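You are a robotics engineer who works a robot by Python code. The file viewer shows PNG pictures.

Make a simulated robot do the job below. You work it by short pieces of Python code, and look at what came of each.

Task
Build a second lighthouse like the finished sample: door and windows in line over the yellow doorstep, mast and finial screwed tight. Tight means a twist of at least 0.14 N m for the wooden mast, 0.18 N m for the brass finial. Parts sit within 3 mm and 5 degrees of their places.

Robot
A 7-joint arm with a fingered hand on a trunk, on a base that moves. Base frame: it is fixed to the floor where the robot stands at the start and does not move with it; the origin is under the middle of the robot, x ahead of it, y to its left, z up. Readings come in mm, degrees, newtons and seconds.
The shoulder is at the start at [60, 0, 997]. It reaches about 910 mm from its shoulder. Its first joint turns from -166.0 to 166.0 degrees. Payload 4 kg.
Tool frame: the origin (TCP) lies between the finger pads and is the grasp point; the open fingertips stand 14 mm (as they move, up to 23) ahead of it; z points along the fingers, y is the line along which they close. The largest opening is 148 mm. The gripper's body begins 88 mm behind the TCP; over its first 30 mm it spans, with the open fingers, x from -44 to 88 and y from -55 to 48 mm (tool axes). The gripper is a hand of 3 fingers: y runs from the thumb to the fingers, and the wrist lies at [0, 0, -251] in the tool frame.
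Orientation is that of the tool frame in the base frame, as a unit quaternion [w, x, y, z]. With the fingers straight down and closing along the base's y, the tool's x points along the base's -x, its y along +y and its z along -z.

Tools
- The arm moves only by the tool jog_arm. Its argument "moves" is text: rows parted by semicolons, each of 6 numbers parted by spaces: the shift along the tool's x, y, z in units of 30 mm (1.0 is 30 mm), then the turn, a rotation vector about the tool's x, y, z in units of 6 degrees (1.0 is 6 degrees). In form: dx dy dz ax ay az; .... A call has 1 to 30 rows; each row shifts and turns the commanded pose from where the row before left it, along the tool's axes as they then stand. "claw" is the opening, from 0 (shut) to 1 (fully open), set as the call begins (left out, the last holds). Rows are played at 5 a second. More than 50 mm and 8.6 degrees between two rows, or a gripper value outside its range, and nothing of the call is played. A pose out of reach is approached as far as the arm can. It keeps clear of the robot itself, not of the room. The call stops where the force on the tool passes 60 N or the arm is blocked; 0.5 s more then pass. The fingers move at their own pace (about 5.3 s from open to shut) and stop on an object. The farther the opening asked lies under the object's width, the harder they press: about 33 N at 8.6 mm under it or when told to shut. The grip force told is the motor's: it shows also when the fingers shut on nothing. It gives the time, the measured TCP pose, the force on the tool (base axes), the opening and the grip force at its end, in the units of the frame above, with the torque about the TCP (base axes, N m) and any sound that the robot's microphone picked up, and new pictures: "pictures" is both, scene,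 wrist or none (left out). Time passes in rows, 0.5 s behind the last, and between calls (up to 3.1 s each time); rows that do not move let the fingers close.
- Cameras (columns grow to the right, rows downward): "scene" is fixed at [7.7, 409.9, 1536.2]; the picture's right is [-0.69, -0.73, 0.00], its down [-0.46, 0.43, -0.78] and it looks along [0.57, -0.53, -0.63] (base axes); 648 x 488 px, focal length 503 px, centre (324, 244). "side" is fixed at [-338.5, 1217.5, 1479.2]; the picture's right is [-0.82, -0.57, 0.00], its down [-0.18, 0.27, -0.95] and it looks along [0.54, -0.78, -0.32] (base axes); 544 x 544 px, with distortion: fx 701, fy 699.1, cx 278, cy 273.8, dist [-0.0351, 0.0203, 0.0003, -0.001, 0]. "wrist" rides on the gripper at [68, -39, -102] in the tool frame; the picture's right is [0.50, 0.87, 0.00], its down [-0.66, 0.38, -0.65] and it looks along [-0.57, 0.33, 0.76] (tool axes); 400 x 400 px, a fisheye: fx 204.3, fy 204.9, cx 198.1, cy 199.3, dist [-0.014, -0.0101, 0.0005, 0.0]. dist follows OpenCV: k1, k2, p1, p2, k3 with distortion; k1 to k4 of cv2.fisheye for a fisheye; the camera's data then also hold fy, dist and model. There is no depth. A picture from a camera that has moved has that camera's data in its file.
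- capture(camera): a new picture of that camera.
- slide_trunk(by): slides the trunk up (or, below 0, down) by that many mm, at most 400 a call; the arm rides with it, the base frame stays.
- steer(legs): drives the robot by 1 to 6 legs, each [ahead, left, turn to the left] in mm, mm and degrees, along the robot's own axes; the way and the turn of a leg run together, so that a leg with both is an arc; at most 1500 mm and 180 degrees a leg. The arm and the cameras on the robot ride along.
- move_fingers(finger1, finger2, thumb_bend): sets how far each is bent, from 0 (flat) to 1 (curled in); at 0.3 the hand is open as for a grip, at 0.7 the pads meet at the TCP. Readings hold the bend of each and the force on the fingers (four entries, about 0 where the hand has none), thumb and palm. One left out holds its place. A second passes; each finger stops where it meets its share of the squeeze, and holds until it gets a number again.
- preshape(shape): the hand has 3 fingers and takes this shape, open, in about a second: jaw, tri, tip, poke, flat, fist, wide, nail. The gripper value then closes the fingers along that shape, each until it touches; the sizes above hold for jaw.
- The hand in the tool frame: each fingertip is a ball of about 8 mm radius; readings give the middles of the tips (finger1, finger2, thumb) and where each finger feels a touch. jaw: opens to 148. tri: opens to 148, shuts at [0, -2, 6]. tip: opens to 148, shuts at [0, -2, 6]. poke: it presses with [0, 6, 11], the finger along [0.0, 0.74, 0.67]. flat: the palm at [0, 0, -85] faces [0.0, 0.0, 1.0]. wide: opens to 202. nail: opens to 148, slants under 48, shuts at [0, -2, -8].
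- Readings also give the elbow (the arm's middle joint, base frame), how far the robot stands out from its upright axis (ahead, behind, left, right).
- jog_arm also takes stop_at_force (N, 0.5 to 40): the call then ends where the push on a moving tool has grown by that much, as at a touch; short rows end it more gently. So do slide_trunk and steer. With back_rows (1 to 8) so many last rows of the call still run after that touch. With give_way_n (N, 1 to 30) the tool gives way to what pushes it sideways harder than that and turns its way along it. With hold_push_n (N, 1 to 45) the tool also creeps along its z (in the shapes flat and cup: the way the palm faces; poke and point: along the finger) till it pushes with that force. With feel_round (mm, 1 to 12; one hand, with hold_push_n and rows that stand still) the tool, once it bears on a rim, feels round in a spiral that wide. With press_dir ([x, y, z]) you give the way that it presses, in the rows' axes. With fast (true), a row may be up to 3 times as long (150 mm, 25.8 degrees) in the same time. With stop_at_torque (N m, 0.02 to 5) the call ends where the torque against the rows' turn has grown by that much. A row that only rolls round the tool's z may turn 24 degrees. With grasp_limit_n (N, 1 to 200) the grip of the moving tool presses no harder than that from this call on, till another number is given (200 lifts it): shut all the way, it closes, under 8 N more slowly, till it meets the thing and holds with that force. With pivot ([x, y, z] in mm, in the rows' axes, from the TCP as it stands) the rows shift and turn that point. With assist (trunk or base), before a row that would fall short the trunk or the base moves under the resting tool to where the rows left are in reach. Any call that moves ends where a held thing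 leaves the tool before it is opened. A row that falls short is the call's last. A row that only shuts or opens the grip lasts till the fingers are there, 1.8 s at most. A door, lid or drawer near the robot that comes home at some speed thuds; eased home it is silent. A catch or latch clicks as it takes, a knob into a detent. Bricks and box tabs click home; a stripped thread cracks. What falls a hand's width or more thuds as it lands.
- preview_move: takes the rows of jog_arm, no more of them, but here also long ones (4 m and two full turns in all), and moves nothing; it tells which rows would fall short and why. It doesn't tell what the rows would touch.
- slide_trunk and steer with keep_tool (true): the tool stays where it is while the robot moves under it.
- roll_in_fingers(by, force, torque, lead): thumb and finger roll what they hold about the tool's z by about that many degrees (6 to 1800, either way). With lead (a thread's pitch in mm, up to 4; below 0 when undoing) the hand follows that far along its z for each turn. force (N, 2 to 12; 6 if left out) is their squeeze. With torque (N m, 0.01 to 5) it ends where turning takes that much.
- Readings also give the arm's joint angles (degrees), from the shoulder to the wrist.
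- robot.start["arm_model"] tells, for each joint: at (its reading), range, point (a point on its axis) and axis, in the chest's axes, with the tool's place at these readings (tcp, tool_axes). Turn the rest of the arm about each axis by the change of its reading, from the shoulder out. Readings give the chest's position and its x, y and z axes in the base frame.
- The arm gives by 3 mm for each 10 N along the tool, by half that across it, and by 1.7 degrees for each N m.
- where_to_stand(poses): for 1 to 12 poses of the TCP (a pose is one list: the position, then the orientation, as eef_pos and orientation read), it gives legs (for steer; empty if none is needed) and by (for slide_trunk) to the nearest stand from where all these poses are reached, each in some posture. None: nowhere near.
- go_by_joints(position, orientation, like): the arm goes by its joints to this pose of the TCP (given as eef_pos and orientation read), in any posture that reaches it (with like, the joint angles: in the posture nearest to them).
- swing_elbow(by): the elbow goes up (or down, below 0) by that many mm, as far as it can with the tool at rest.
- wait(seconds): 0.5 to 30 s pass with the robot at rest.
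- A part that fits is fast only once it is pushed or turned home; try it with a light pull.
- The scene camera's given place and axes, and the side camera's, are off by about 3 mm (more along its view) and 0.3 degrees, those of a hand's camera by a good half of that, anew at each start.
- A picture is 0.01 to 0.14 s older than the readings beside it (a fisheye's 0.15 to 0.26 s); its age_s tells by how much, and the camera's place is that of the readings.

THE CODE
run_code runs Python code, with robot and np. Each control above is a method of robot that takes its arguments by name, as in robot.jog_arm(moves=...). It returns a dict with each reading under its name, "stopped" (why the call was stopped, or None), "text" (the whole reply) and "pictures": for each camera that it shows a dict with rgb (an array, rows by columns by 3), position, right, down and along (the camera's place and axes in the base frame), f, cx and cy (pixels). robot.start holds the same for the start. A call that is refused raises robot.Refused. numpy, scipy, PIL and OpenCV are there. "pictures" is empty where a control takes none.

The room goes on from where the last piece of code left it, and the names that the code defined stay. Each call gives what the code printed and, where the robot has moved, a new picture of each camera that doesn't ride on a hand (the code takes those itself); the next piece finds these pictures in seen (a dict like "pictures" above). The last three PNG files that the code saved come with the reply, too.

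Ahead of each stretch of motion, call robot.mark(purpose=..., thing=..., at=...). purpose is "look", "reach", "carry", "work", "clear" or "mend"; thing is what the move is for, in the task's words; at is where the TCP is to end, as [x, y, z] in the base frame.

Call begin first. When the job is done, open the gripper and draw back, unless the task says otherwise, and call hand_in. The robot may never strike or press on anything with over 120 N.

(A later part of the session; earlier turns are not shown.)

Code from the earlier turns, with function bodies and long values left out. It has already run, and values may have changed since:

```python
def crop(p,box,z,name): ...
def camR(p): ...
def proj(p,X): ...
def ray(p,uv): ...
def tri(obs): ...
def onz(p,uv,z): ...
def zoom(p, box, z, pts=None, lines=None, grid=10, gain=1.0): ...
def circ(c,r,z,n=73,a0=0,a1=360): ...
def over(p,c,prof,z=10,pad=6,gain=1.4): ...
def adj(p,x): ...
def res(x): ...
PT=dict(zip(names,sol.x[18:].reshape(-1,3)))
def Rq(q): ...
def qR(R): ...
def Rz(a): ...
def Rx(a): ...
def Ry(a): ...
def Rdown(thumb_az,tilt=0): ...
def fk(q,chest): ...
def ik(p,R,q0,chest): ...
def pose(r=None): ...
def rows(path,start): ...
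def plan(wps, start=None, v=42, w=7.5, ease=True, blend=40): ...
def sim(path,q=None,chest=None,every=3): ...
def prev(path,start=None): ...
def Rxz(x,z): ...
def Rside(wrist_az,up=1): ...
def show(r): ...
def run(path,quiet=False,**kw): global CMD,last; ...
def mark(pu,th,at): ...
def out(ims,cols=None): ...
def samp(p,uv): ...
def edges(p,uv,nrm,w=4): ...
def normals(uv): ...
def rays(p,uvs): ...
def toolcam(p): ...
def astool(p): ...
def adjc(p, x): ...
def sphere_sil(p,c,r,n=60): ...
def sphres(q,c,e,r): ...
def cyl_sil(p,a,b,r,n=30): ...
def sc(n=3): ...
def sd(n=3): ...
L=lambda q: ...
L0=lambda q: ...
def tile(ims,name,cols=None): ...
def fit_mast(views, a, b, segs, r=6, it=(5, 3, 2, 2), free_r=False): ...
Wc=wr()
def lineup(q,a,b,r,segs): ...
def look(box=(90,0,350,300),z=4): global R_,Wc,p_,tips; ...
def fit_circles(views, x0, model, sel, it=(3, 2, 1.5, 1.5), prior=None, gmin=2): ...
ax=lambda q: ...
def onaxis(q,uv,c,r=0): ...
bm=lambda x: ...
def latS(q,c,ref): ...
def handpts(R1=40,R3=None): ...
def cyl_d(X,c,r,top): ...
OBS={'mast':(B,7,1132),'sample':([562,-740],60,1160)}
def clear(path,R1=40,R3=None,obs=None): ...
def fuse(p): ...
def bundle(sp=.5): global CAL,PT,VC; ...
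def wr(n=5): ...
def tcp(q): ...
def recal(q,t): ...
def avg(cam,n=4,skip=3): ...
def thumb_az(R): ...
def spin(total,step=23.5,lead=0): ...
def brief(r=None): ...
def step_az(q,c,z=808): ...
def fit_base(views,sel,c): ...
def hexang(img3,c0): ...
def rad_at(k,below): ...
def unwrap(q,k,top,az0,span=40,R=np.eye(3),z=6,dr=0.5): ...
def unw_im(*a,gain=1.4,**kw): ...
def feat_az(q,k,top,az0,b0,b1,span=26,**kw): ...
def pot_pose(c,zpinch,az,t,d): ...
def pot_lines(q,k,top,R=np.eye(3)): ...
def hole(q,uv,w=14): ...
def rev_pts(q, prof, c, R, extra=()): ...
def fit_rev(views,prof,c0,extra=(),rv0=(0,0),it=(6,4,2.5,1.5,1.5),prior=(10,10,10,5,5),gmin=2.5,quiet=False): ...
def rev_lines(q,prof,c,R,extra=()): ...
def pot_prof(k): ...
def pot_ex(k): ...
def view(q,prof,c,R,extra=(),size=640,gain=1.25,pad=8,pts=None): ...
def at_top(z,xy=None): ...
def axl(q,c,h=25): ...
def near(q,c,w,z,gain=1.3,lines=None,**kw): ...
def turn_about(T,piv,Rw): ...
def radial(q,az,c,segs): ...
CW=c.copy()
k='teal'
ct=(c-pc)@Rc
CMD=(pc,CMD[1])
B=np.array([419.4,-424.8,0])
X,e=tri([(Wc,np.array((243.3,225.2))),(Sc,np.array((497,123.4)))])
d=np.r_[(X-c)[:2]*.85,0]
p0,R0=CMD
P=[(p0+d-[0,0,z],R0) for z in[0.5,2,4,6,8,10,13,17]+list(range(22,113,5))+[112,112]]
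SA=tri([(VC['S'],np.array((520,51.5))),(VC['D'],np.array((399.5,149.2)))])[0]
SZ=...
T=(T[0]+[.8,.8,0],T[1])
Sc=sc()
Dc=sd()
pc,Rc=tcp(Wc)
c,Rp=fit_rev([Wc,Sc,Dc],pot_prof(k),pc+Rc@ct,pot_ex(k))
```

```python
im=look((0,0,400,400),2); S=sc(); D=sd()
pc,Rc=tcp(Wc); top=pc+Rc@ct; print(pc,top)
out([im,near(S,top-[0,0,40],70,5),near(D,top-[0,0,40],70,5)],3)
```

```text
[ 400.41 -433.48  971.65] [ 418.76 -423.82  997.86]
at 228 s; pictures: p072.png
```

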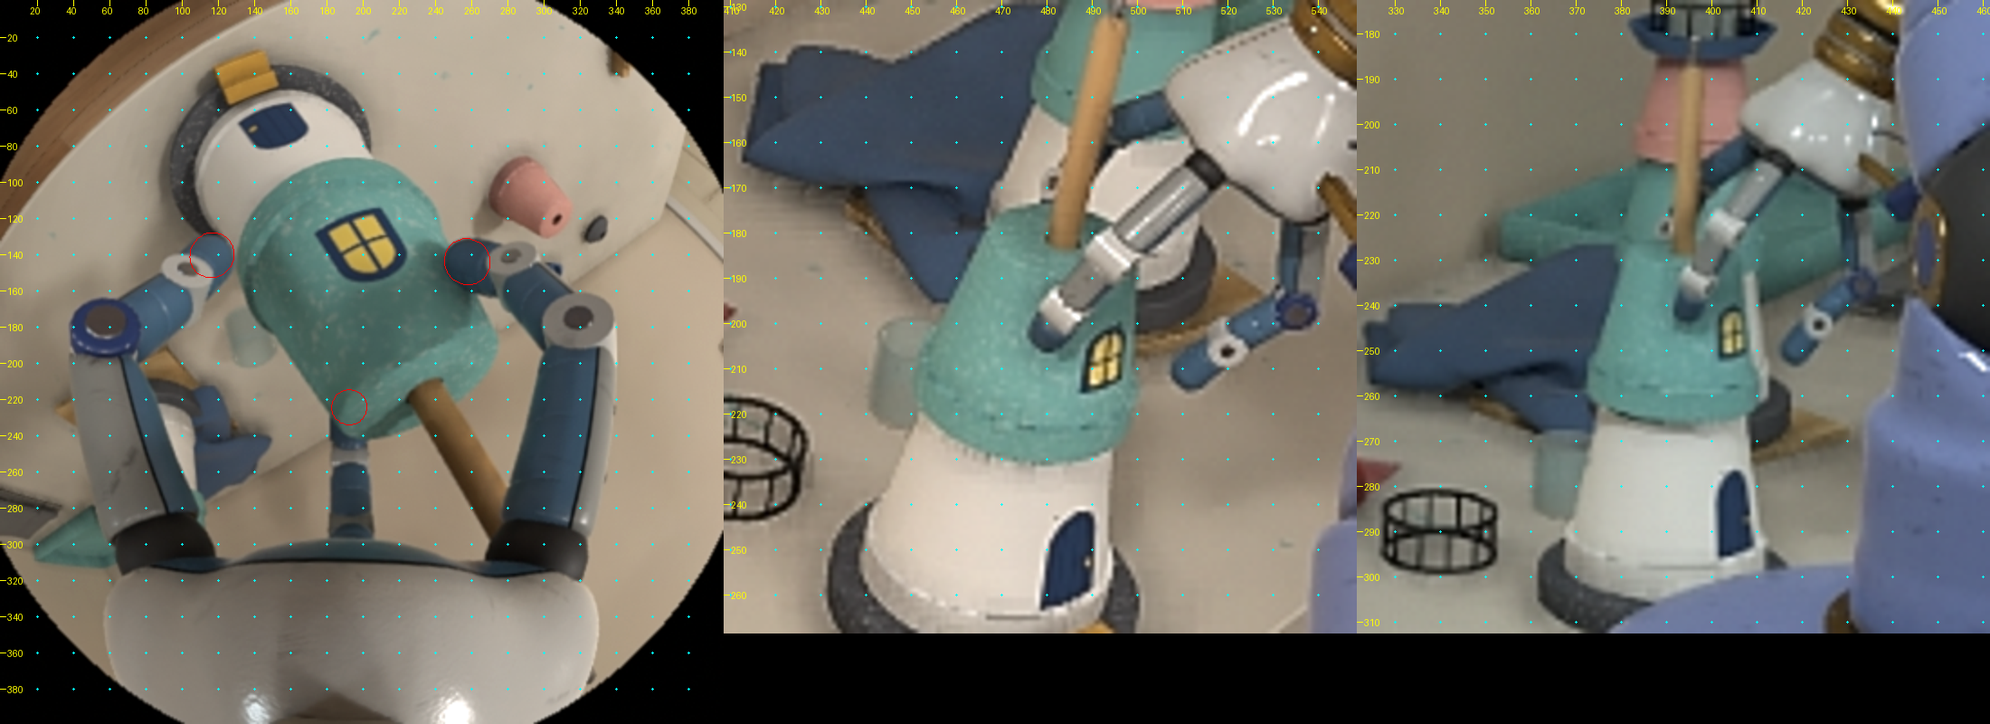

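```python
p,R=CMD
tg=p+[0.4,-0.5,-19]
mark('carry','teal pot',tg)
path=[(p+(tg-p)*i/8,R) for i in range(1,9)]
r=run(path,stop_at_force=3.5)
im=look((0,0,400,400),2); S=sc(); D=sd()
pc,Rc=tcp(Wc); top=pc+Rc@ct; print(pc,top)
out([im,near(S,top-[0,0,40],70,5),near(D,top-[0,0,40],70,5)],3)
```

```text
t 229.8 stop: stopped in row 8: the force on the tool changed by as much as was asked; the commanded pose now lies on the row's line, as far along as the tool got | pos [ 402.6 -435.9  957.5] dcmd [-0.2 -3.2  3.8] rot err [-0.12  0.08 -0.22]
   ft_force [-1.6, 0.3, -0.6];   torque [-0.01, 0.03, 0.0];   opening 72.6;   finger_force 9.6;   bend [0.49, 0.49, 0.45];   finger forces [10.3, 9.5, 0.0, 0.0, 0.0, 0.0];   fingertips [[42.1, 21.5, 5.8], [-41.8, 22.0, 5.8], [0.4, -56.9, 6.4]];   touch [[37.7, 19.9, 5.5], [-37.2, 21.5, 7.3], None];   joint angles [53.9, 49.8, -16.9, 78.6, 46.1, 66.6, -122.2];   joints allow a turn about the tool's z of [300.0, -110.0];   chest position [-0.6, 0.5, 1147.3];   stopped in row 8 the force on the tool changed by as much as was asked; the commanded pose now lies on the row's line, as far along as the tool got;
[ 402.51 -435.62  957.89] [ 420.86 -425.97  984.11]
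at 230 s; pictures: scene, side, p073.png
```

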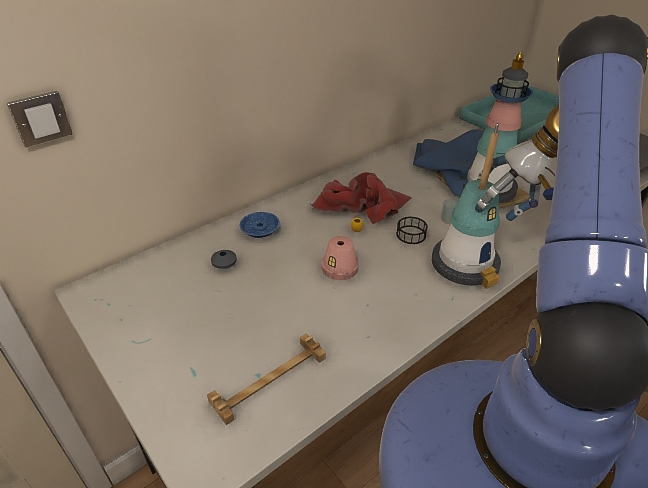

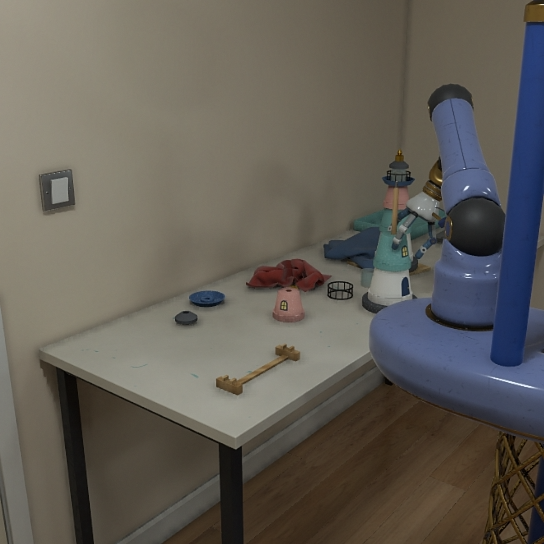

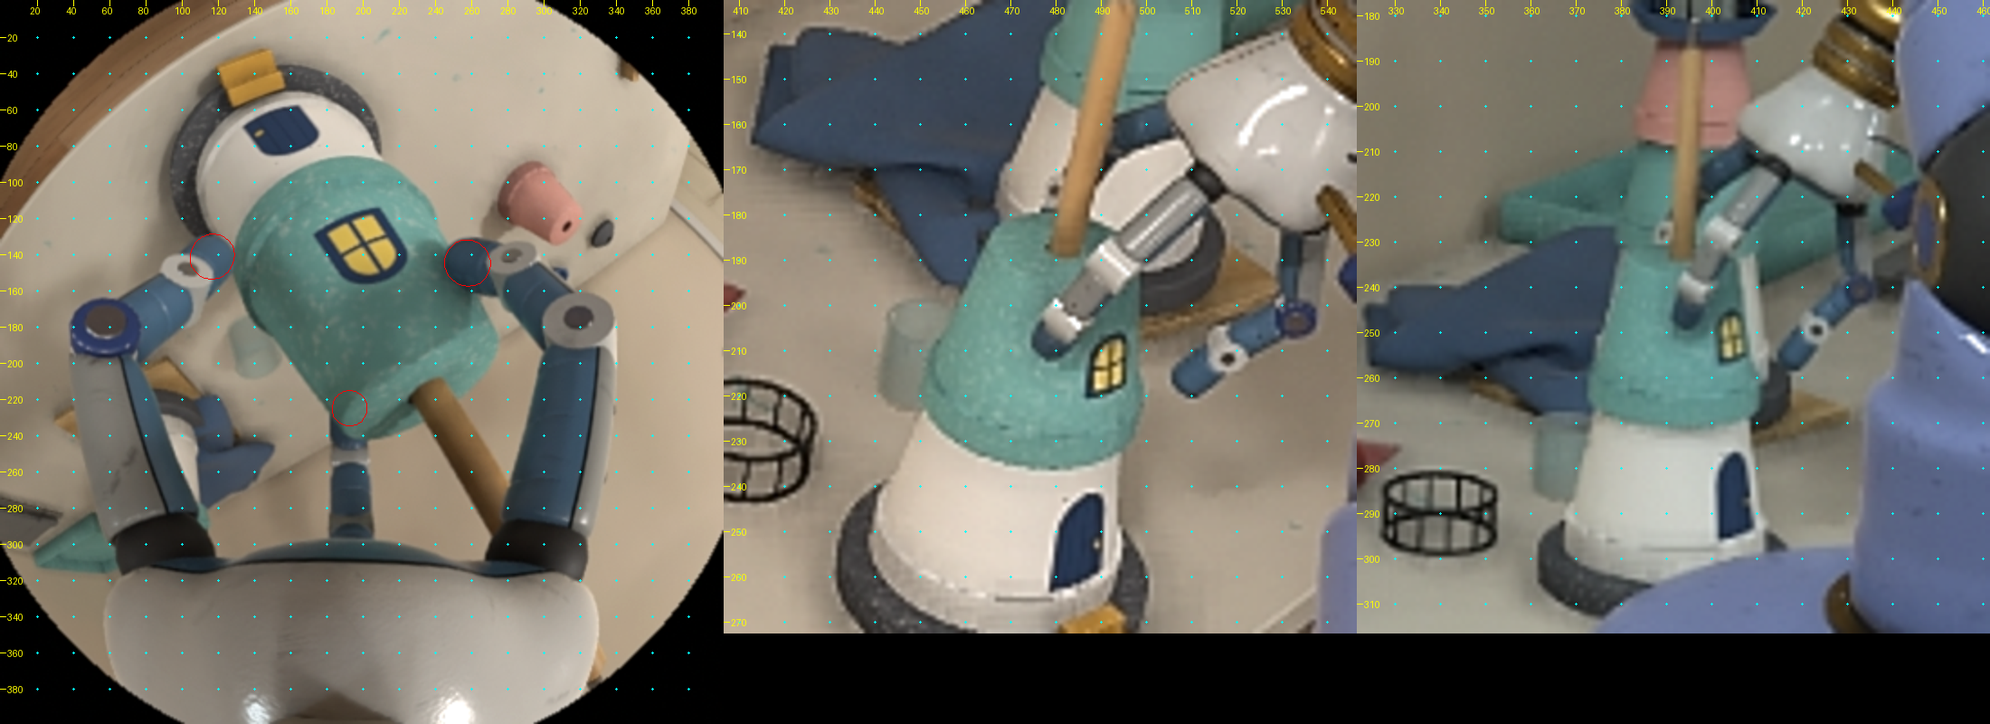

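```python
c,Rp=fit_rev([Wc,S,D],pot_prof('teal'),top,pot_ex('teal'),it=(3,2,1.5,1.5))
print(feat_az(Wc,'teal',c,165,33,52,R=Rp),feat_az(S,'teal',c,165,33,52,R=Rp))
print(feat_az(Wc,'white',CW,165,55,82),feat_az(S,'white',CW,165,55,82), step_az(Wc,B))
out([view(q,pot_prof('teal'),c,Rp,pot_ex('teal')) for q in (Wc,S,D)],3)
```

```text
pose [ 420.63 -425.56  984.52   -0.13    0.29] n 407 med 0.88
[[165.0, 164.8, 164.7], [35.0, 35.3, 35.5]] [[165.2, 166.2, 166.8], [30.3, 34.3, 34.7]]
[[164.8, 164.7, 164.7], [34.7, 34.8, 35.3]] [[166.2, 166.8, 166.9], [34.8, 35.7, 35.8]] (np.float64(165.51328579661632), np.float64(75.93513969771742), np.int64(765))
at 230 s; pictures: p074.png
```

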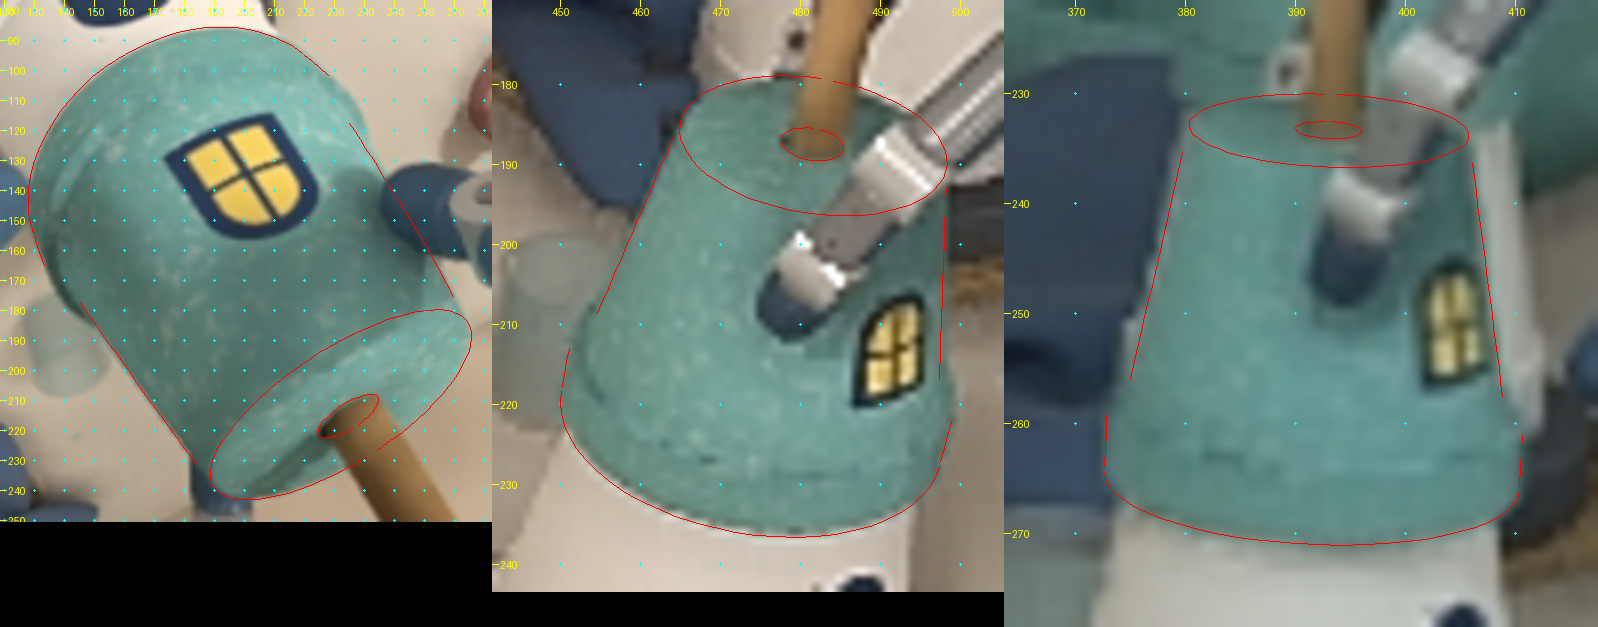

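```python
p,R=CMD
tg=p+[-0.8,0.3,-3]
mark('work','teal pot',tg)
r=run([(p+(tg-p)*i/3,R) for i in range(1,4)],stop_at_force=6)
im=look((0,0,400,400),2)
pc,Rc=tcp(Wc); top=pc+Rc@ct; print(pc,top)
```

```text
t 230.7 stop: None | pos [ 401.6 -435.4  955.5] dcmd [-0.2  0.2  1. ] rot err [-0.08  0.08 -0.11]
   ft_force [-0.1, 0.0, 2.6];   torque [0.05, -0.07, 0.01];   opening 72.6;   finger_force 10.5;   bend [0.49, 0.49, 0.45];   finger forces [10.4, 10.6, 0.0, 0.0, 0.1, 0.1];   fingertips [[42.1, 21.5, 5.8], [-43.5, 22.1, 5.8], [0.4, -56.9, 6.4]];   touch [[36.0, 19.9, 6.3], [-37.4, 22.5, 6.4], None];   joint angles [54.0, 49.7, -16.8, 79.0, 46.2, 66.4, -122.5];   joints allow a turn about the tool's z of [300.0, -110.0];   chest position [-0.7, 0.5, 1147.4];
[ 401.86 -435.39  956.15] [ 420.2  -425.73  982.37]
at 231 s; pictures: scene, side
```

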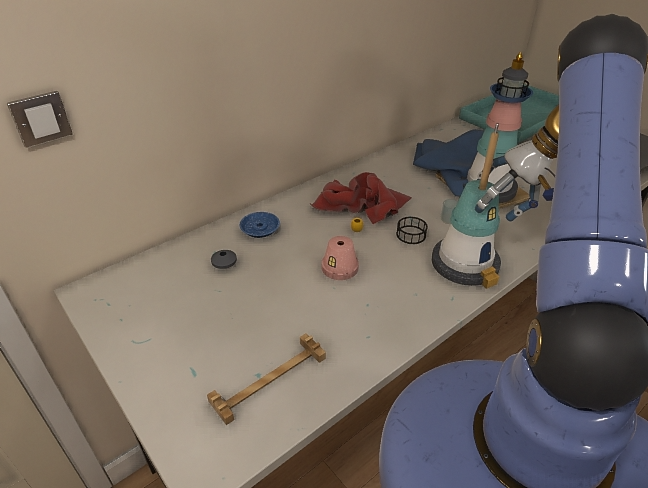

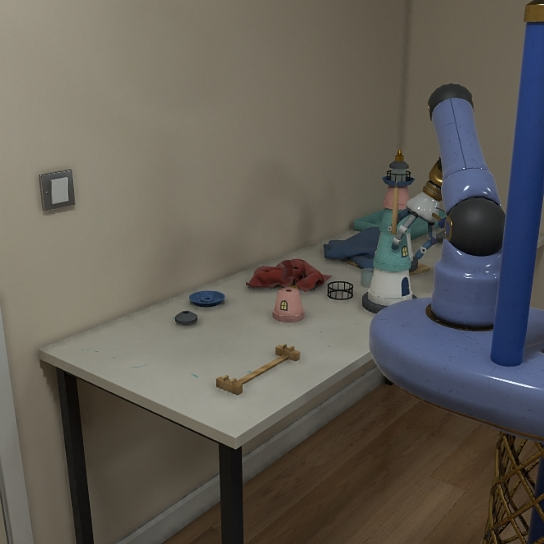

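```python
mark('clear','teal pot',pose()[0])
last=robot.move_fingers(finger1=0.43,finger2=0.43); show(last)
im=look((0,0,400,400),2); S=sc(); D=sd()
CT,Rp=fit_rev([Wc,S,D],pot_prof('teal'),top,pot_ex('teal'),it=(3,2,1.5,1.5))
print(feat_az(Wc,'teal',CT,165,33,52,R=Rp),feat_az(S,'teal',CT,165,33,52,R=Rp))
print(feat_az(Wc,'white',CW,165,55,82), step_az(Wc,B))
k='pink'
cP,_=fit_rev([Wc,S,D],pot_prof(k),PT[k],pot_ex(k),it=(3,2,1.5,1.5),prior=(10,10,1,.1,.1))
out([view(Wc,pot_prof('teal'),CT,Rp,pot_ex('teal'))]+[view(q,pot_prof(k),cP,np.eye(3),pot_ex(k),size=450) for q in (Wc,S,D)],4)
OBS['teal']=(B,38,983); OBS['tealrim']=(B,50,915)
pc,Rc=tcp(Wc); az=thumb_az(Rc)%360; print(az)
back=np.array([np.cos(np.radians(az)),np.sin(np.radians(az)),0])
r_=rad_at(k,18); d0=(r_+5.5)*np.tan(np.radians(30))+1
G=pot_pose(PT[k],PT[k][2]-18,145,25,d0); print(r_,d0,G[0])
H=(G[0]+[0,0,30]-G[1][:,2]*20,G[1])
path=plan([(pc+back*22+[0,0,34],Rc),(pc+back*85+[0,0,62],Rdown(208,18)),((335,-345,1020),Rdown(190,10)),((490,-200,950),Rdown(158,16)),H])
print(len(path)); clear(path,58,55); q=sim(path)
```

```text
t 232.0 stop: None | pos [ 401.3 -436.2  954.7] dcmd [-0.5 -0.6  0.2] rot err [-0.1   0.05 -0.01]
   ft_force [-0.2, -0.3, 0.9];   mean force [-0.33, -0.48, 0.8];   torque [0.0, -0.01, 0.0];   opening 84.3;   finger_force 0.0;   bend [0.43, 0.43, 0.43];   finger forces [0.1, 0.0, 0.1, 0.0, 0.0, 0.1];   fingertips [[49.9, 28.6, 5.9], [-51.1, 28.6, 5.9], [0.4, -56.9, 6.4]];   joint angles [54.0, 49.8, -16.8, 79.0, 46.2, 66.2, -122.5];   chest position [-0.5, 0.5, 1147.3];
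pose [ 420.84 -425.18  984.73   -0.      0.33] n 397 med 0.79
[[165.5, 165.4, 165.3], [35.0, 35.2, 35.7]] [[166.3, 166.8, 167.2], [34.7, 35.3, 36.0]]
[[165.7, 165.6, 165.6], [34.7, 34.8, 35.2]] (np.float64(166.08973349476017), np.float64(75.99046968378235), np.int64(777))
pose [ 604.39 -204.46  852.94   -0.03   -0.  ] n 420 med 0.61
212.1676053722973
30.015075376884422 21.50463832913407 [ 586.57 -192.1   831.6 ]
16
mast min clearance 25 at row 0; sample min clearance 219 at row 1; white min clearance 28 at row 0; pink min clearance 25 at row 15; teal min clearance 3 at row 0; tealrim min clearance 21 at row 0; 
0 [ 396. -439.  966.] [  55.   49.  -17.   78.   46.   68. -122.] 0.0 elbow [ 211. -232. 1341.]
3 [ 334. -461. 1017.] [  51.   41.  -25.   82.   36.   67. -113.] 0.0 elbow [ 202. -200. 1380.]
6 [ 343. -345. 1016.] [ 30.  25. -32. 109.  30.  50. -88.] 0.0 elbow [ 197. -100. 1440.]
9 [ 425. -261.  979.] [ 13.  25. -31. 118.  37.  34. -61.] 0.0 elbow [ 222.  -56. 1439.]
12 [ 514. -197.  931.] [ -2.  35. -30. 115.  46.  21. -37.] 0.0 elbow [ 279.  -11. 1405.]
15 [ 580. -187.  880.] [ -5.  47. -27. 107.  56.  11. -29.] 0.0 elbow [ 328.    5. 1354.]
at 232 s; pictures: scene, side, p075.png
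```

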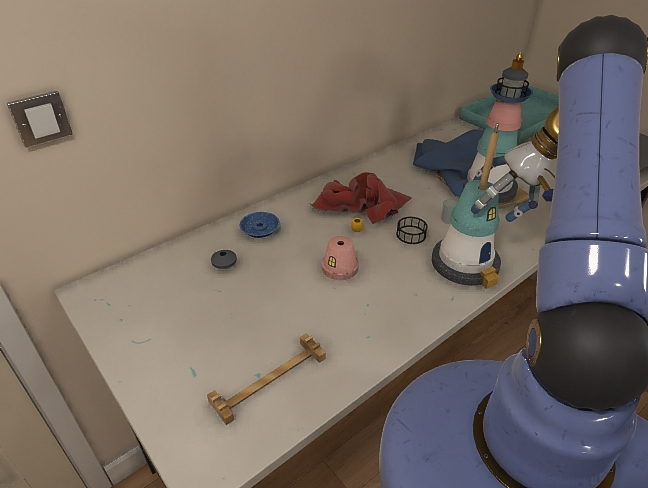

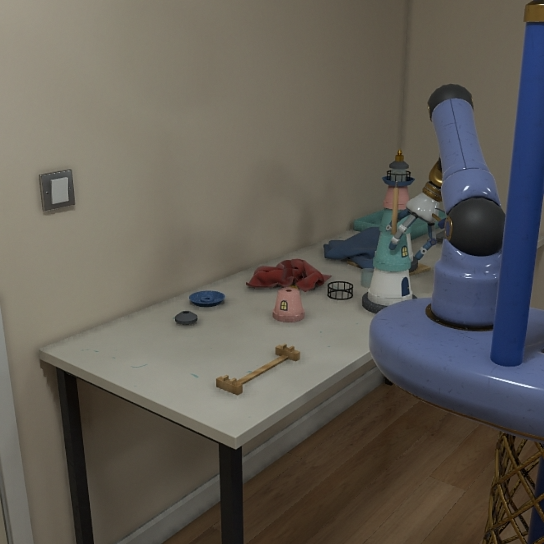

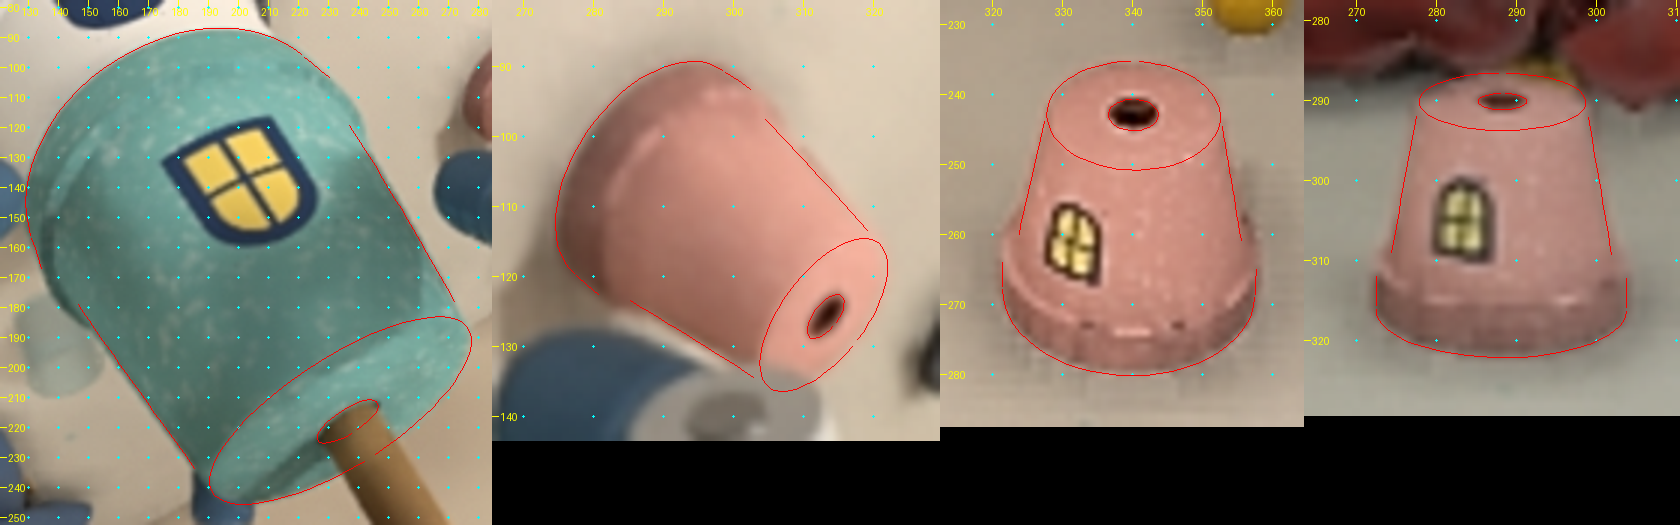

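```python
for azp,t in((145,25),(125,25),(145,22)):
    G=pot_pose(cP,cP[2]-18,azp,t,d0);H=(G[0]+[0,0,30]-G[1][:,2]*20,G[1])
    path=plan([(pc+back*22+[0,0,34],Rc),(pc+back*85+[0,0,62],Rdown(208,18)),((335,-345,1020),Rdown(185,10)),((490,-200,950),Rdown(azp+15,16)),H,G])
    print(azp,t,len(path)); q=sim(path,every=4)
```

```text
145 25 18
0 [ 396. -439.  966.] [  55.   49.  -17.   78.   46.   68. -122.] 0.0 elbow [ 211. -232. 1341.]
4 [ 332. -433. 1019.] [  46.   36.  -28.   91.   36.   62. -107.] 0.0 elbow [ 203. -171. 1402.]
8 [ 384. -300.  998.] [ 20.  23. -33. 116.  33.  41. -71.] 0.0 elbow [ 205.  -73. 1444.]
12 [ 495. -204.  945.] [  0.  32. -31. 116.  43.  25. -42.] 0.0 elbow [ 264.  -20. 1417.]
16 [ 584. -191.  844.] [  1.  51. -20. 104.  58.   7. -32.] 0.0 elbow [ 342.  -16. 1334.]
17 [ 586. -192.  831.] [  3.  52. -18. 103.  58.   5. -33.] 0.0 elbow [ 347.  -25. 1325.]
125 25 18
0 [ 396. -439.  966.] [  55.   49.  -17.   78.   46.   68. -122.] 0.0 elbow [ 211. -232. 1341.]
4 [ 332. -424. 1019.] [  44.   34.  -28.   93.   35.   60. -105.] 0.0 elbow [ 203. -163. 1407.]
8 [ 389. -294.  996.] [ 16.  23. -35. 117.  34.  38. -62.] 0.0 elbow [ 209.  -64. 1445.]
12 [ 495. -203.  945.] [-11.  35. -41. 115.  42.  26. -18.] 0.0 elbow [ 278.   18. 1406.]
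16 [ 590. -184.  845.] [-18.  60. -41.  99.  52.  19.   6.] 0.0 elbow [ 358.   73. 1290.]
17 [ 592. -186.  831.] [-17.  62. -40.  98.  53.  18.   6.] 0.0 elbow [ 363.   68. 1281.]
145 22 18
0 [ 396. -439.  966.] [  55.   49.  -17.   78.   46.   68. -122.] 0.0 elbow [ 211. -232. 1341.]
4 [ 332. -433. 1019.] [  46.   36.  -28.   91.   36.   62. -107.] 0.0 elbow [ 203. -171. 1402.]
8 [ 384. -300.  998.] [ 20.  23. -33. 116.  33.  41. -71.] 0.0 elbow [ 205.  -73. 1444.]
12 [ 495. -204.  945.] [  0.  32. -31. 116.  43.  25. -42.] 0.0 elbow [ 264.  -20. 1417.]
16 [ 585. -191.  845.] [ -3.  52. -26. 102.  55.  14. -27.] 0.0 elbow [ 347.   -2. 1327.]
17 [ 586. -192.  832.] [ -1.  54. -24. 101.  56.  13. -28.] 0.0 elbow [ 352.   -8. 1318.]
at 232 s; pictures: none, as the robot has not moved
```

```python
G=pot_pose(cP,cP[2]-18,130,24,d0);H=(G[0]+[0,0,26]-G[1][:,2]*14,G[1])
path=plan([(pc+back*22+[0,0,34],Rc),(pc+back*85+[0,0,62],Rdown(208,18)),((335,-345,1020),Rdown(185,10)),((490,-200,950),Rdown(146,16)),H])
clear(path,58,57)
mark('reach','pink pot',H[0])
run(path+[H,H])
im=look((0,0,400,400),2); S=sc(); D=sd()
cP,_=fit_rev([Wc,S,D],pot_prof(k),cP,pot_ex(k),it=(5,3,2,1.5,1.5),prior=(10,10,1,.1,.1))
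print(feat_az(Wc,k,cP,101,24,40), tcp(Wc)[0])
out([im]+[view(q,pot_prof(k),cP,np.eye(3),pot_ex(k),size=600) for q in (Wc,D)],3)
```

```text
mast min clearance 25 at row 0; sample min clearance 219 at row 2; white min clearance 28 at row 0; pink min clearance 16 at row 16; teal min clearance 3 at row 0; tealrim min clearance 21 at row 0; 
t 236.1 stop: None | pos [ 586.7 -184.8  869.3] dcmd [ 0.2 -1.6 -1.2] rot err [-0.45 -0.02  0.04]
   ft_force [0.4, -0.5, 0.1];   mean force [0.05, -0.12, -0.36];   torque [0.01, -0.01, 0.01];   opening 84.4;   finger_force 0.0;   bend [0.43, 0.43, 0.43];   finger forces [0.1, 0.0, 0.0, 0.0, 0.0, 0.0];   fingertips [[49.9, 28.6, 5.9], [-49.7, 28.9, 6.0], [0.4, -56.9, 6.4]];   joint angles [-17.0, 55.2, -40.6, 101.4, 50.7, 19.3, -0.7];   joints allow a turn about the tool's z of [190.0, -270.0];   chest position [-0.4, 0.7, 1147.0];
pose [ 604.08 -203.72  853.06    0.08    0.21] n 379 med 0.77
[[101.6, 101.7, 101.8], [34.8, 35.3, 35.5]] [ 586.85 -184.07  870.56]
at 236 s; pictures: scene, side, p076.png
```

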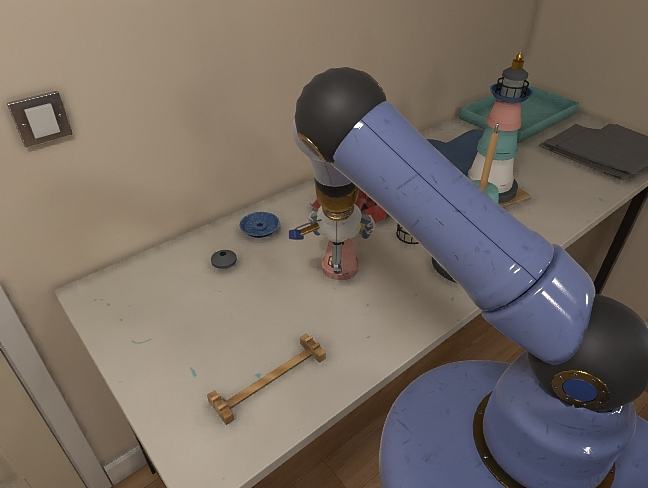

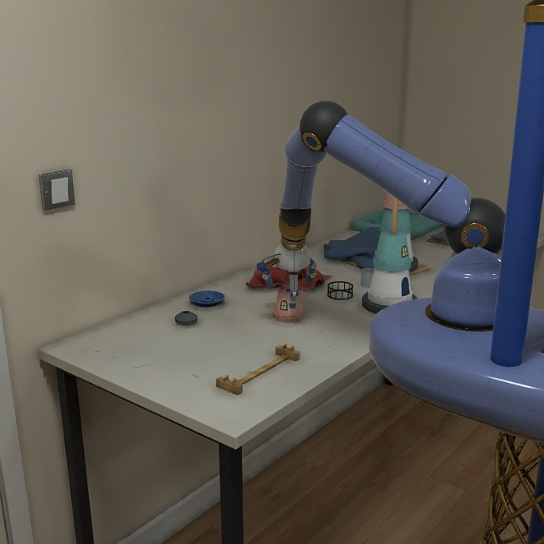

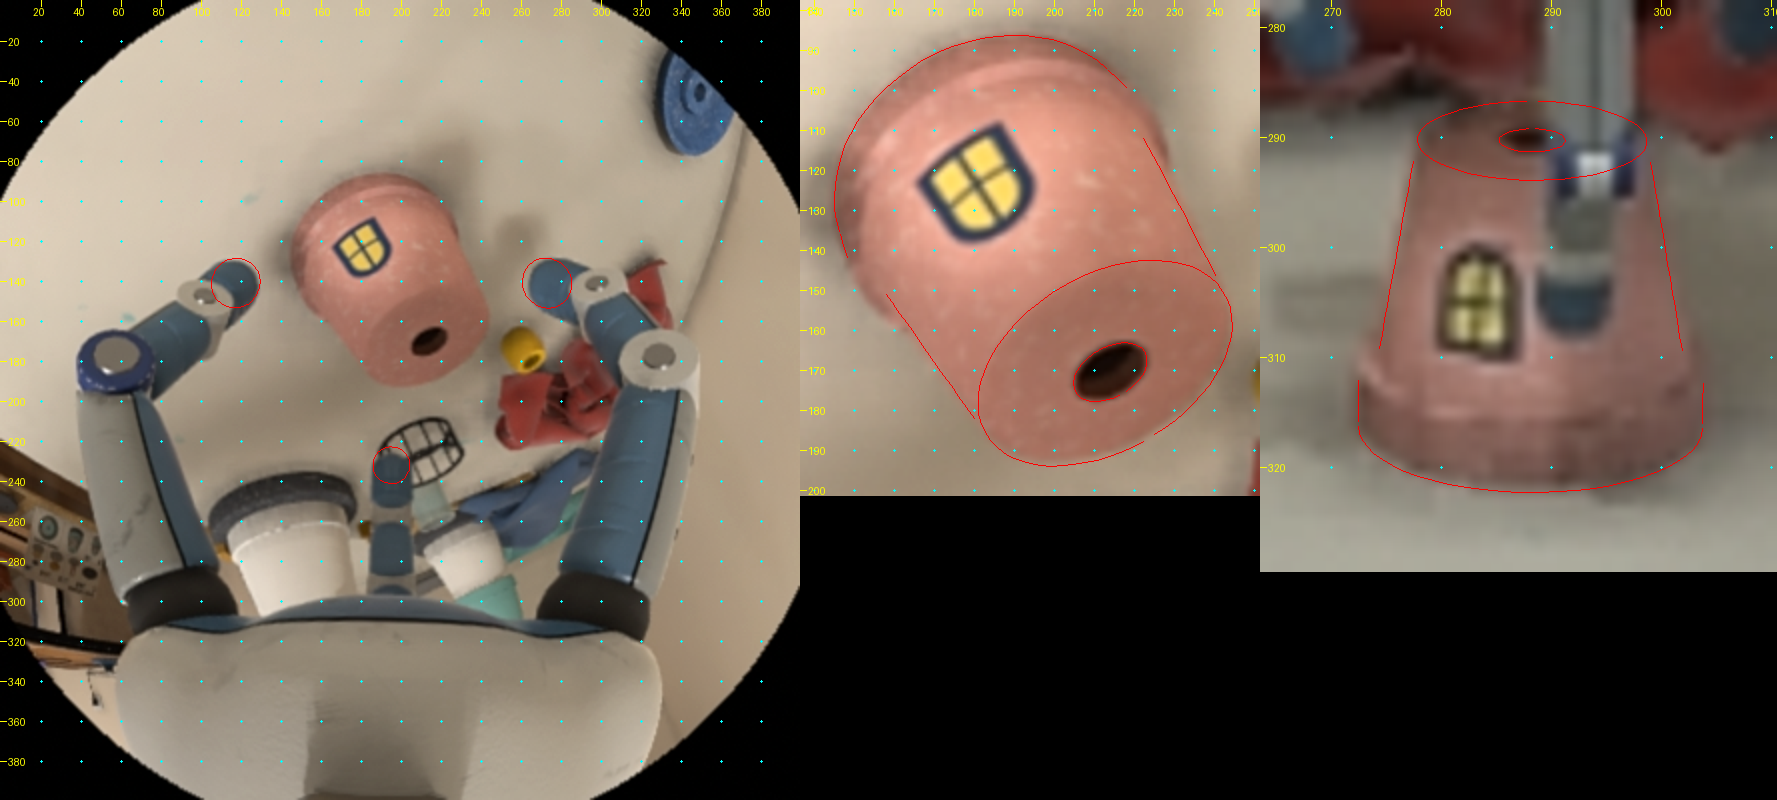

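```python
VC['T2']=Wc
pc,Rc=tcp(Wc);CMD=(pc,CMD[1])
G=pot_pose(cP,cP[2]-18,130,24,d0)
mark('reach','pink pot',G[0])
run(plan([G],v=16)+[G])
im=look((0,0,400,400),2); pc,Rc=tcp(Wc); print(pc-G[0], (cP-[0,0,18]-pc)@Rc, d0)
out([im,zoom(VC['T2'],(0,230,80,330),8,gain=1.8)],2)
```

```text
t 237.5 stop: None | pos [ 588.2 -186.1  831.7] dcmd [-1.7  0.7 -0.1] rot err [-0.45 -0.02  0.04]
   ft_force [-0.1, -0.6, 0.4];   torque [-0.01, 0.01, 0.01];   opening 84.4;   finger_force 0.1;   bend [0.43, 0.43, 0.43];   finger forces [0.0, 0.0, 0.0, 0.0, 0.0, 0.0];   fingertips [[49.9, 28.6, 5.9], [-49.7, 28.9, 6.0], [0.4, -56.9, 6.4]];   joint angles [-13.5, 59.3, -35.7, 99.2, 52.7, 15.3, -2.0];   joints allow a turn about the tool's z of [190.0, -270.0];   chest position [-0.5, 0.7, 1147.0];
[-0.24  1.37 -0.08] [-0.7  22.59  6.58] 21.50463832913407
at 237 s; pictures: scene, side, p077.png
```

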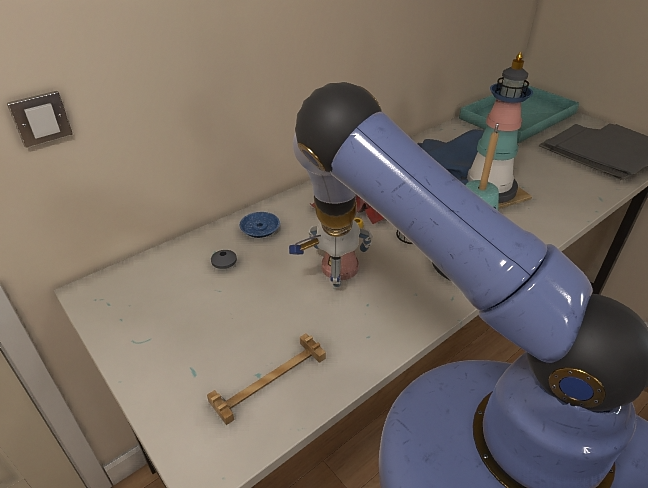

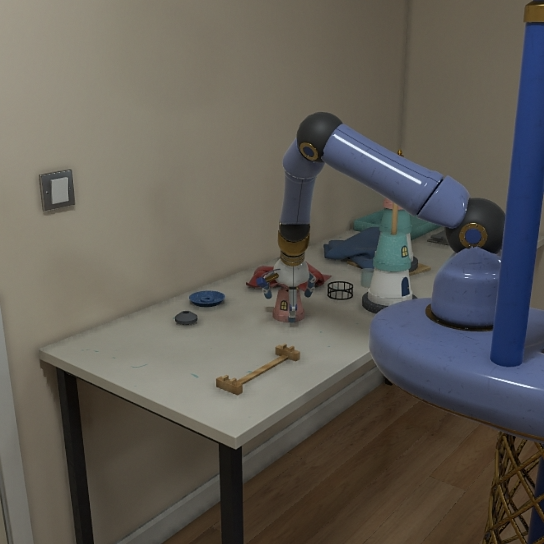

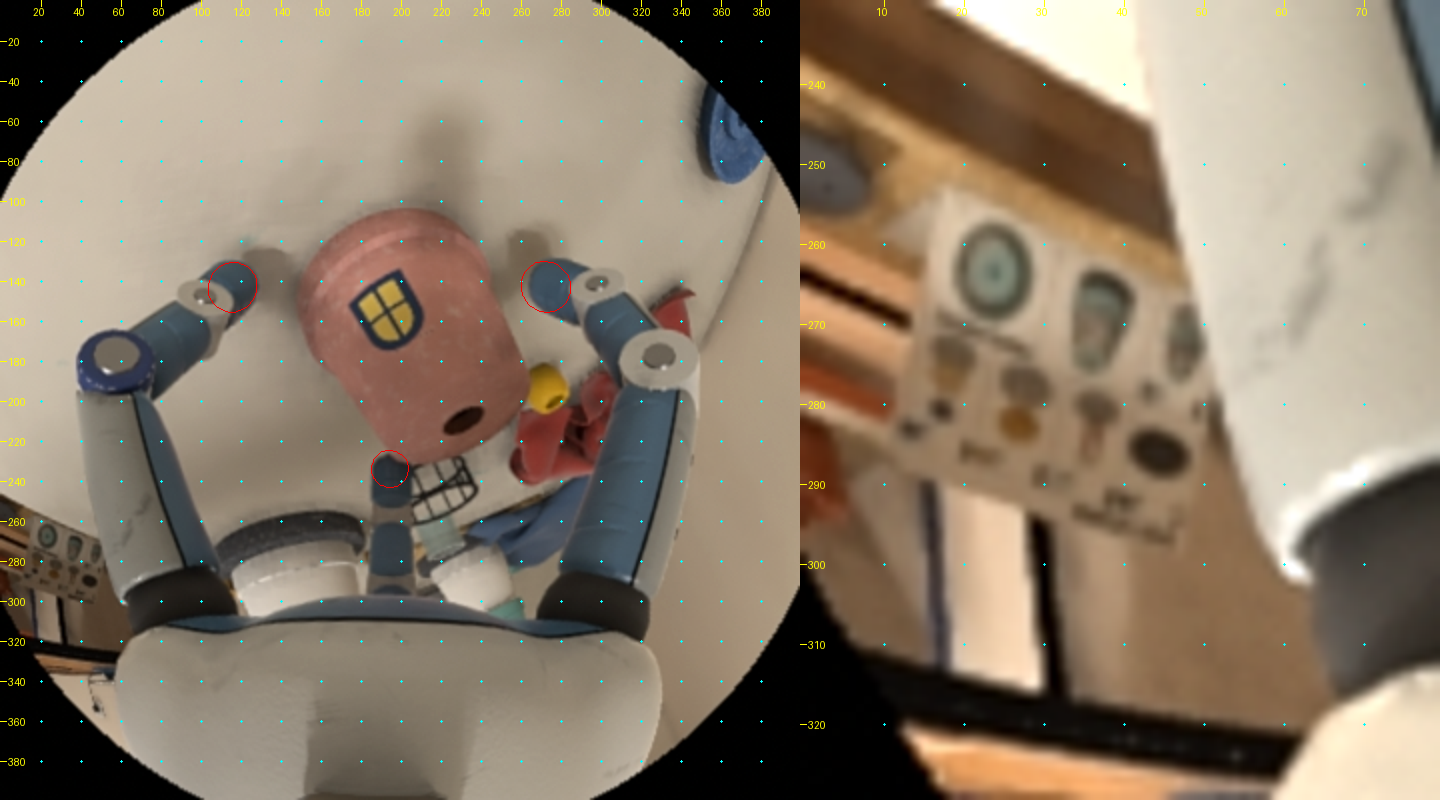

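```python
VC['T3']=Wc
last=robot.move_fingers(finger1=0.545,finger2=0.545); show(last)
im=look((0,0,400,400),2); S=sc(); D=sd(); pc,Rc=tcp(Wc)
c,Rp=fit_rev([Wc,D],pot_prof(k),cP,pot_ex(k),it=(4,3,2,1.5,1.5))
print(feat_az(Wc,k,c,101,24,40,R=Rp)); ct=(c-pc)@Rc; print(ct)
out([im,view(Wc,pot_prof(k),c,Rp,pot_ex(k))],2)
```

```text
t 238.7 stop: None | pos [ 589.8 -187.2  832.5] dcmd [-0.1 -0.4  0.7] rot err [-0.53 -0.14  0.16]
   ft_force [-0.7, -1.8, 2.4];   mean force [0.15, -1.22, 1.22];   torque [-0.05, 0.02, -0.06];   opening 68.6;   finger_force 9.7;   bend [0.53, 0.53, 0.45];   finger forces [9.1, 10.5, 0.1, 0.1, 0.1, 0.0];   fingertips [[36.6, 17.7, 6.1], [-34.7, 17.3, 6.1], [0.4, -56.9, 6.4]];   touch [[30.9, 18.4, 7.1], [-30.0, 18.0, 6.7], None];   joint angles [-13.5, 59.2, -35.8, 99.1, 52.6, 15.3, -1.8];   chest position [-0.7, 0.5, 1147.0];
pose [ 603.79 -203.99  852.46    1.15   -0.36] n 244 med 0.67
[[101.4, 101.4, 101.5], [35.5, 35.8, 36.0]]
[-0.87 28.37 -9.34]
at 239 s; pictures: scene, side, p078.png
```

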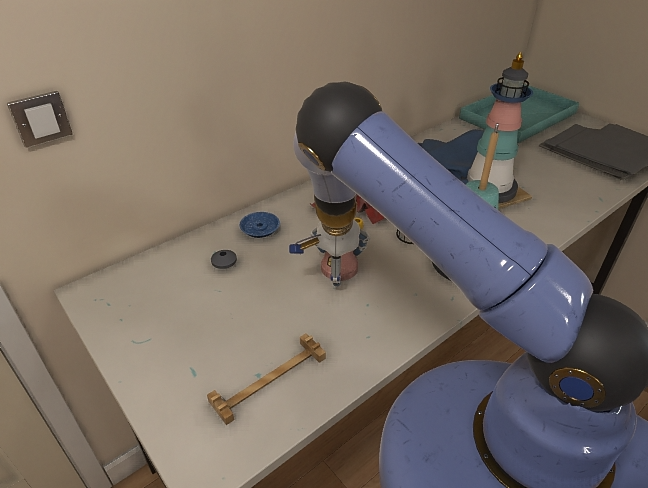

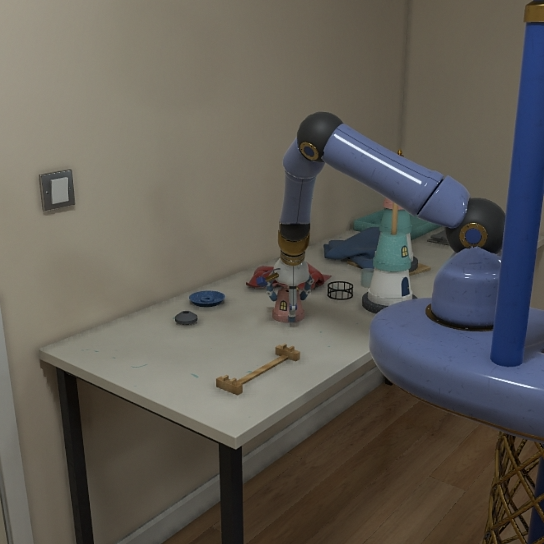

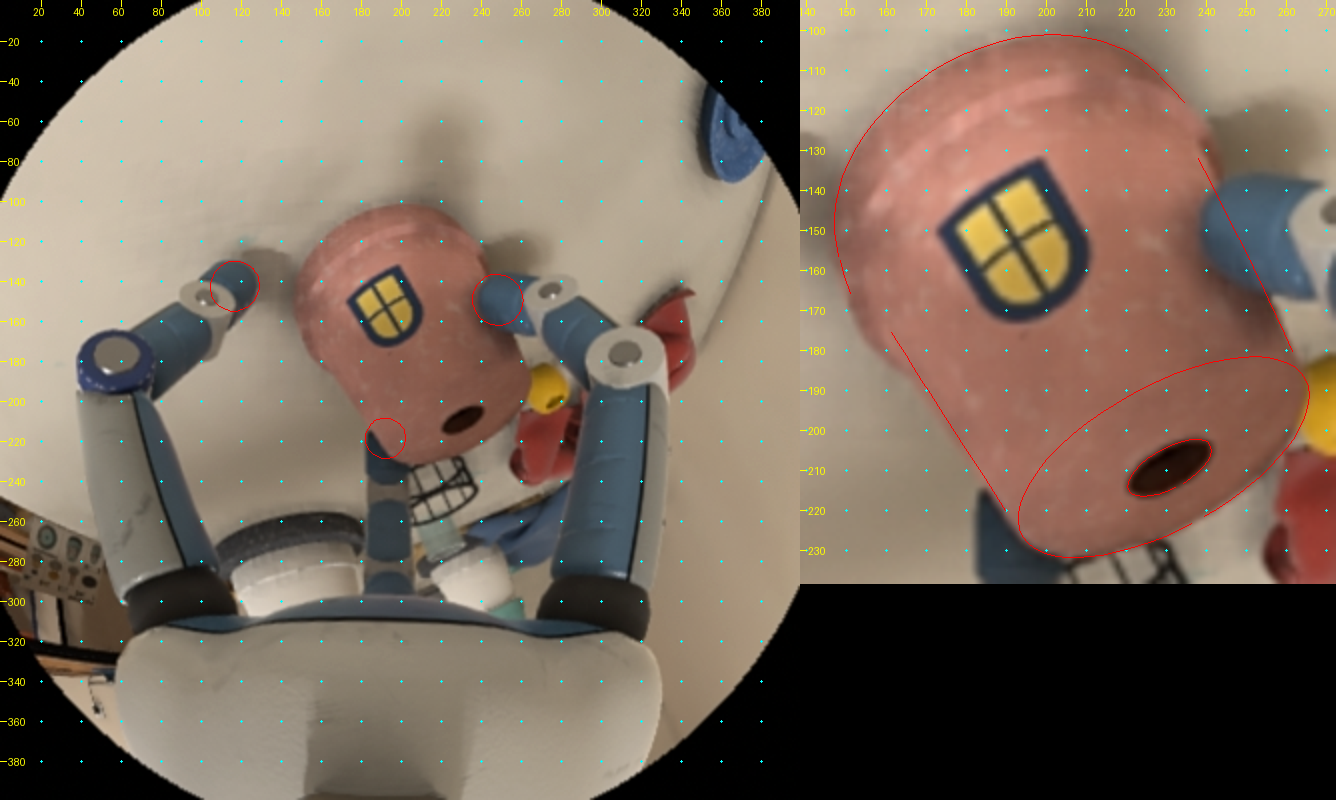

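```python
STEP=165.2
Rh=Rz(STEP-101.5)@CMD[1]
p0,R0=CMD
Hh=at_top(1216)
path=plan([(p0+[0,0,60],R0),((545,-285,1130),Rdown(168,22)),(Hh[0]+[40,45,12],Rdown(188,24)),Hh],v=36)
print(len(path)); sim(path,every=4); clear(path,41,57)
print([round(float(cyl_d(np.array([p+R@ct-[0,0,73]]),B,7+41,1127)[0])) for p,R in path])
mark('carry','pink pot',Hh[0])
run(path+[Hh,Hh])
im=look((0,0,400,400),2); S=sc(); D=sd(); pc,Rc=tcp(Wc)
c,Rp=fit_rev([Wc,S,D],pot_prof(k),pc+Rc@ct,pot_ex(k),it=(5,3,2,1.5,1.5))
print(feat_az(Wc,k,c,165,24,40,R=Rp)); print((c-pc)@Rc)
out([im]+[view(q,pot_prof(k),c,Rp,pot_ex(k),size=500) for q in (Wc,S,D)],4)
```

```text
18
0 [ 590. -187.  843.] [-14.  58. -37.  99.  52.  17.  -2.] 0.0 elbow [ 357.   51. 1301.]
4 [ 577. -216.  962.] [-12.  42. -42. 103.  43.  26. -14.] 0.0 elbow [ 304.   26. 1380.]
8 [ 553. -267. 1087.] [ -0.  28. -41.  95.  35.  45. -36.] 0.0 elbow [ 244.  -23. 1430.]
12 [ 487. -339. 1172.] [ 18.  24. -39.  85.  36.  65. -63.] 0.0 elbow [ 207.  -70. 1444.]
16 [ 405. -421. 1198.] [ 38.  30. -36.  71.  41.  83. -88.] 0.0 elbow [ 198. -136. 1425.]
17 [ 398. -429. 1196.] [ 40.  31. -36.  70.  42.  84. -90.] 0.0 elbow [ 197. -144. 1421.]
mast min clearance 51 at row 14; sample min clearance 243 at row 17; white min clearance 179 at row 4; pink min clearance -15 at row 0; teal min clearance 157 at row 11; tealrim min clearance 173 at row 4; 
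[239, 239, 235, 225, 213, 201, 190, 179, 167, 154, 132, 105, 75, 47, 26, 23, 18, 16]
t 242.9 stop: None | pos [ 397.5 -428.2 1194.4] dcmd [-0.2  1.  -1.5] rot err [ 0.03  0.09 -0.24]
   ft_force [-1.1, -1.0, -1.6];   mean force [0.16, -0.36, -1.46];   torque [-0.02, 0.02, 0.01];   opening 68.6;   finger_force 9.8;   bend [0.53, 0.53, 0.45];   finger forces [9.7, 9.7, 0.0, 0.1, 0.0, 0.0];   fingertips [[36.6, 17.7, 6.1], [-34.7, 17.3, 6.1], [0.4, -56.9, 6.4]];   touch [[30.9, 18.0, 6.8], [-29.2, 17.9, 7.1], None];   joint angles [40.1, 30.4, -35.6, 70.8, 41.3, 83.3, -89.8];   joints allow a turn about the tool's z of [270.0, -90.0];   chest position [-0.5, 0.6, 1147.3];
pose [ 418.71 -423.05 1215.2     0.32    2.84] n 387 med 0.99
[[164.2, 164.3, 164.3], [35.3, 35.7, 35.7]]
[-1.   27.39 -9.21]
at 243 s; pictures: scene, side, p079.png
```

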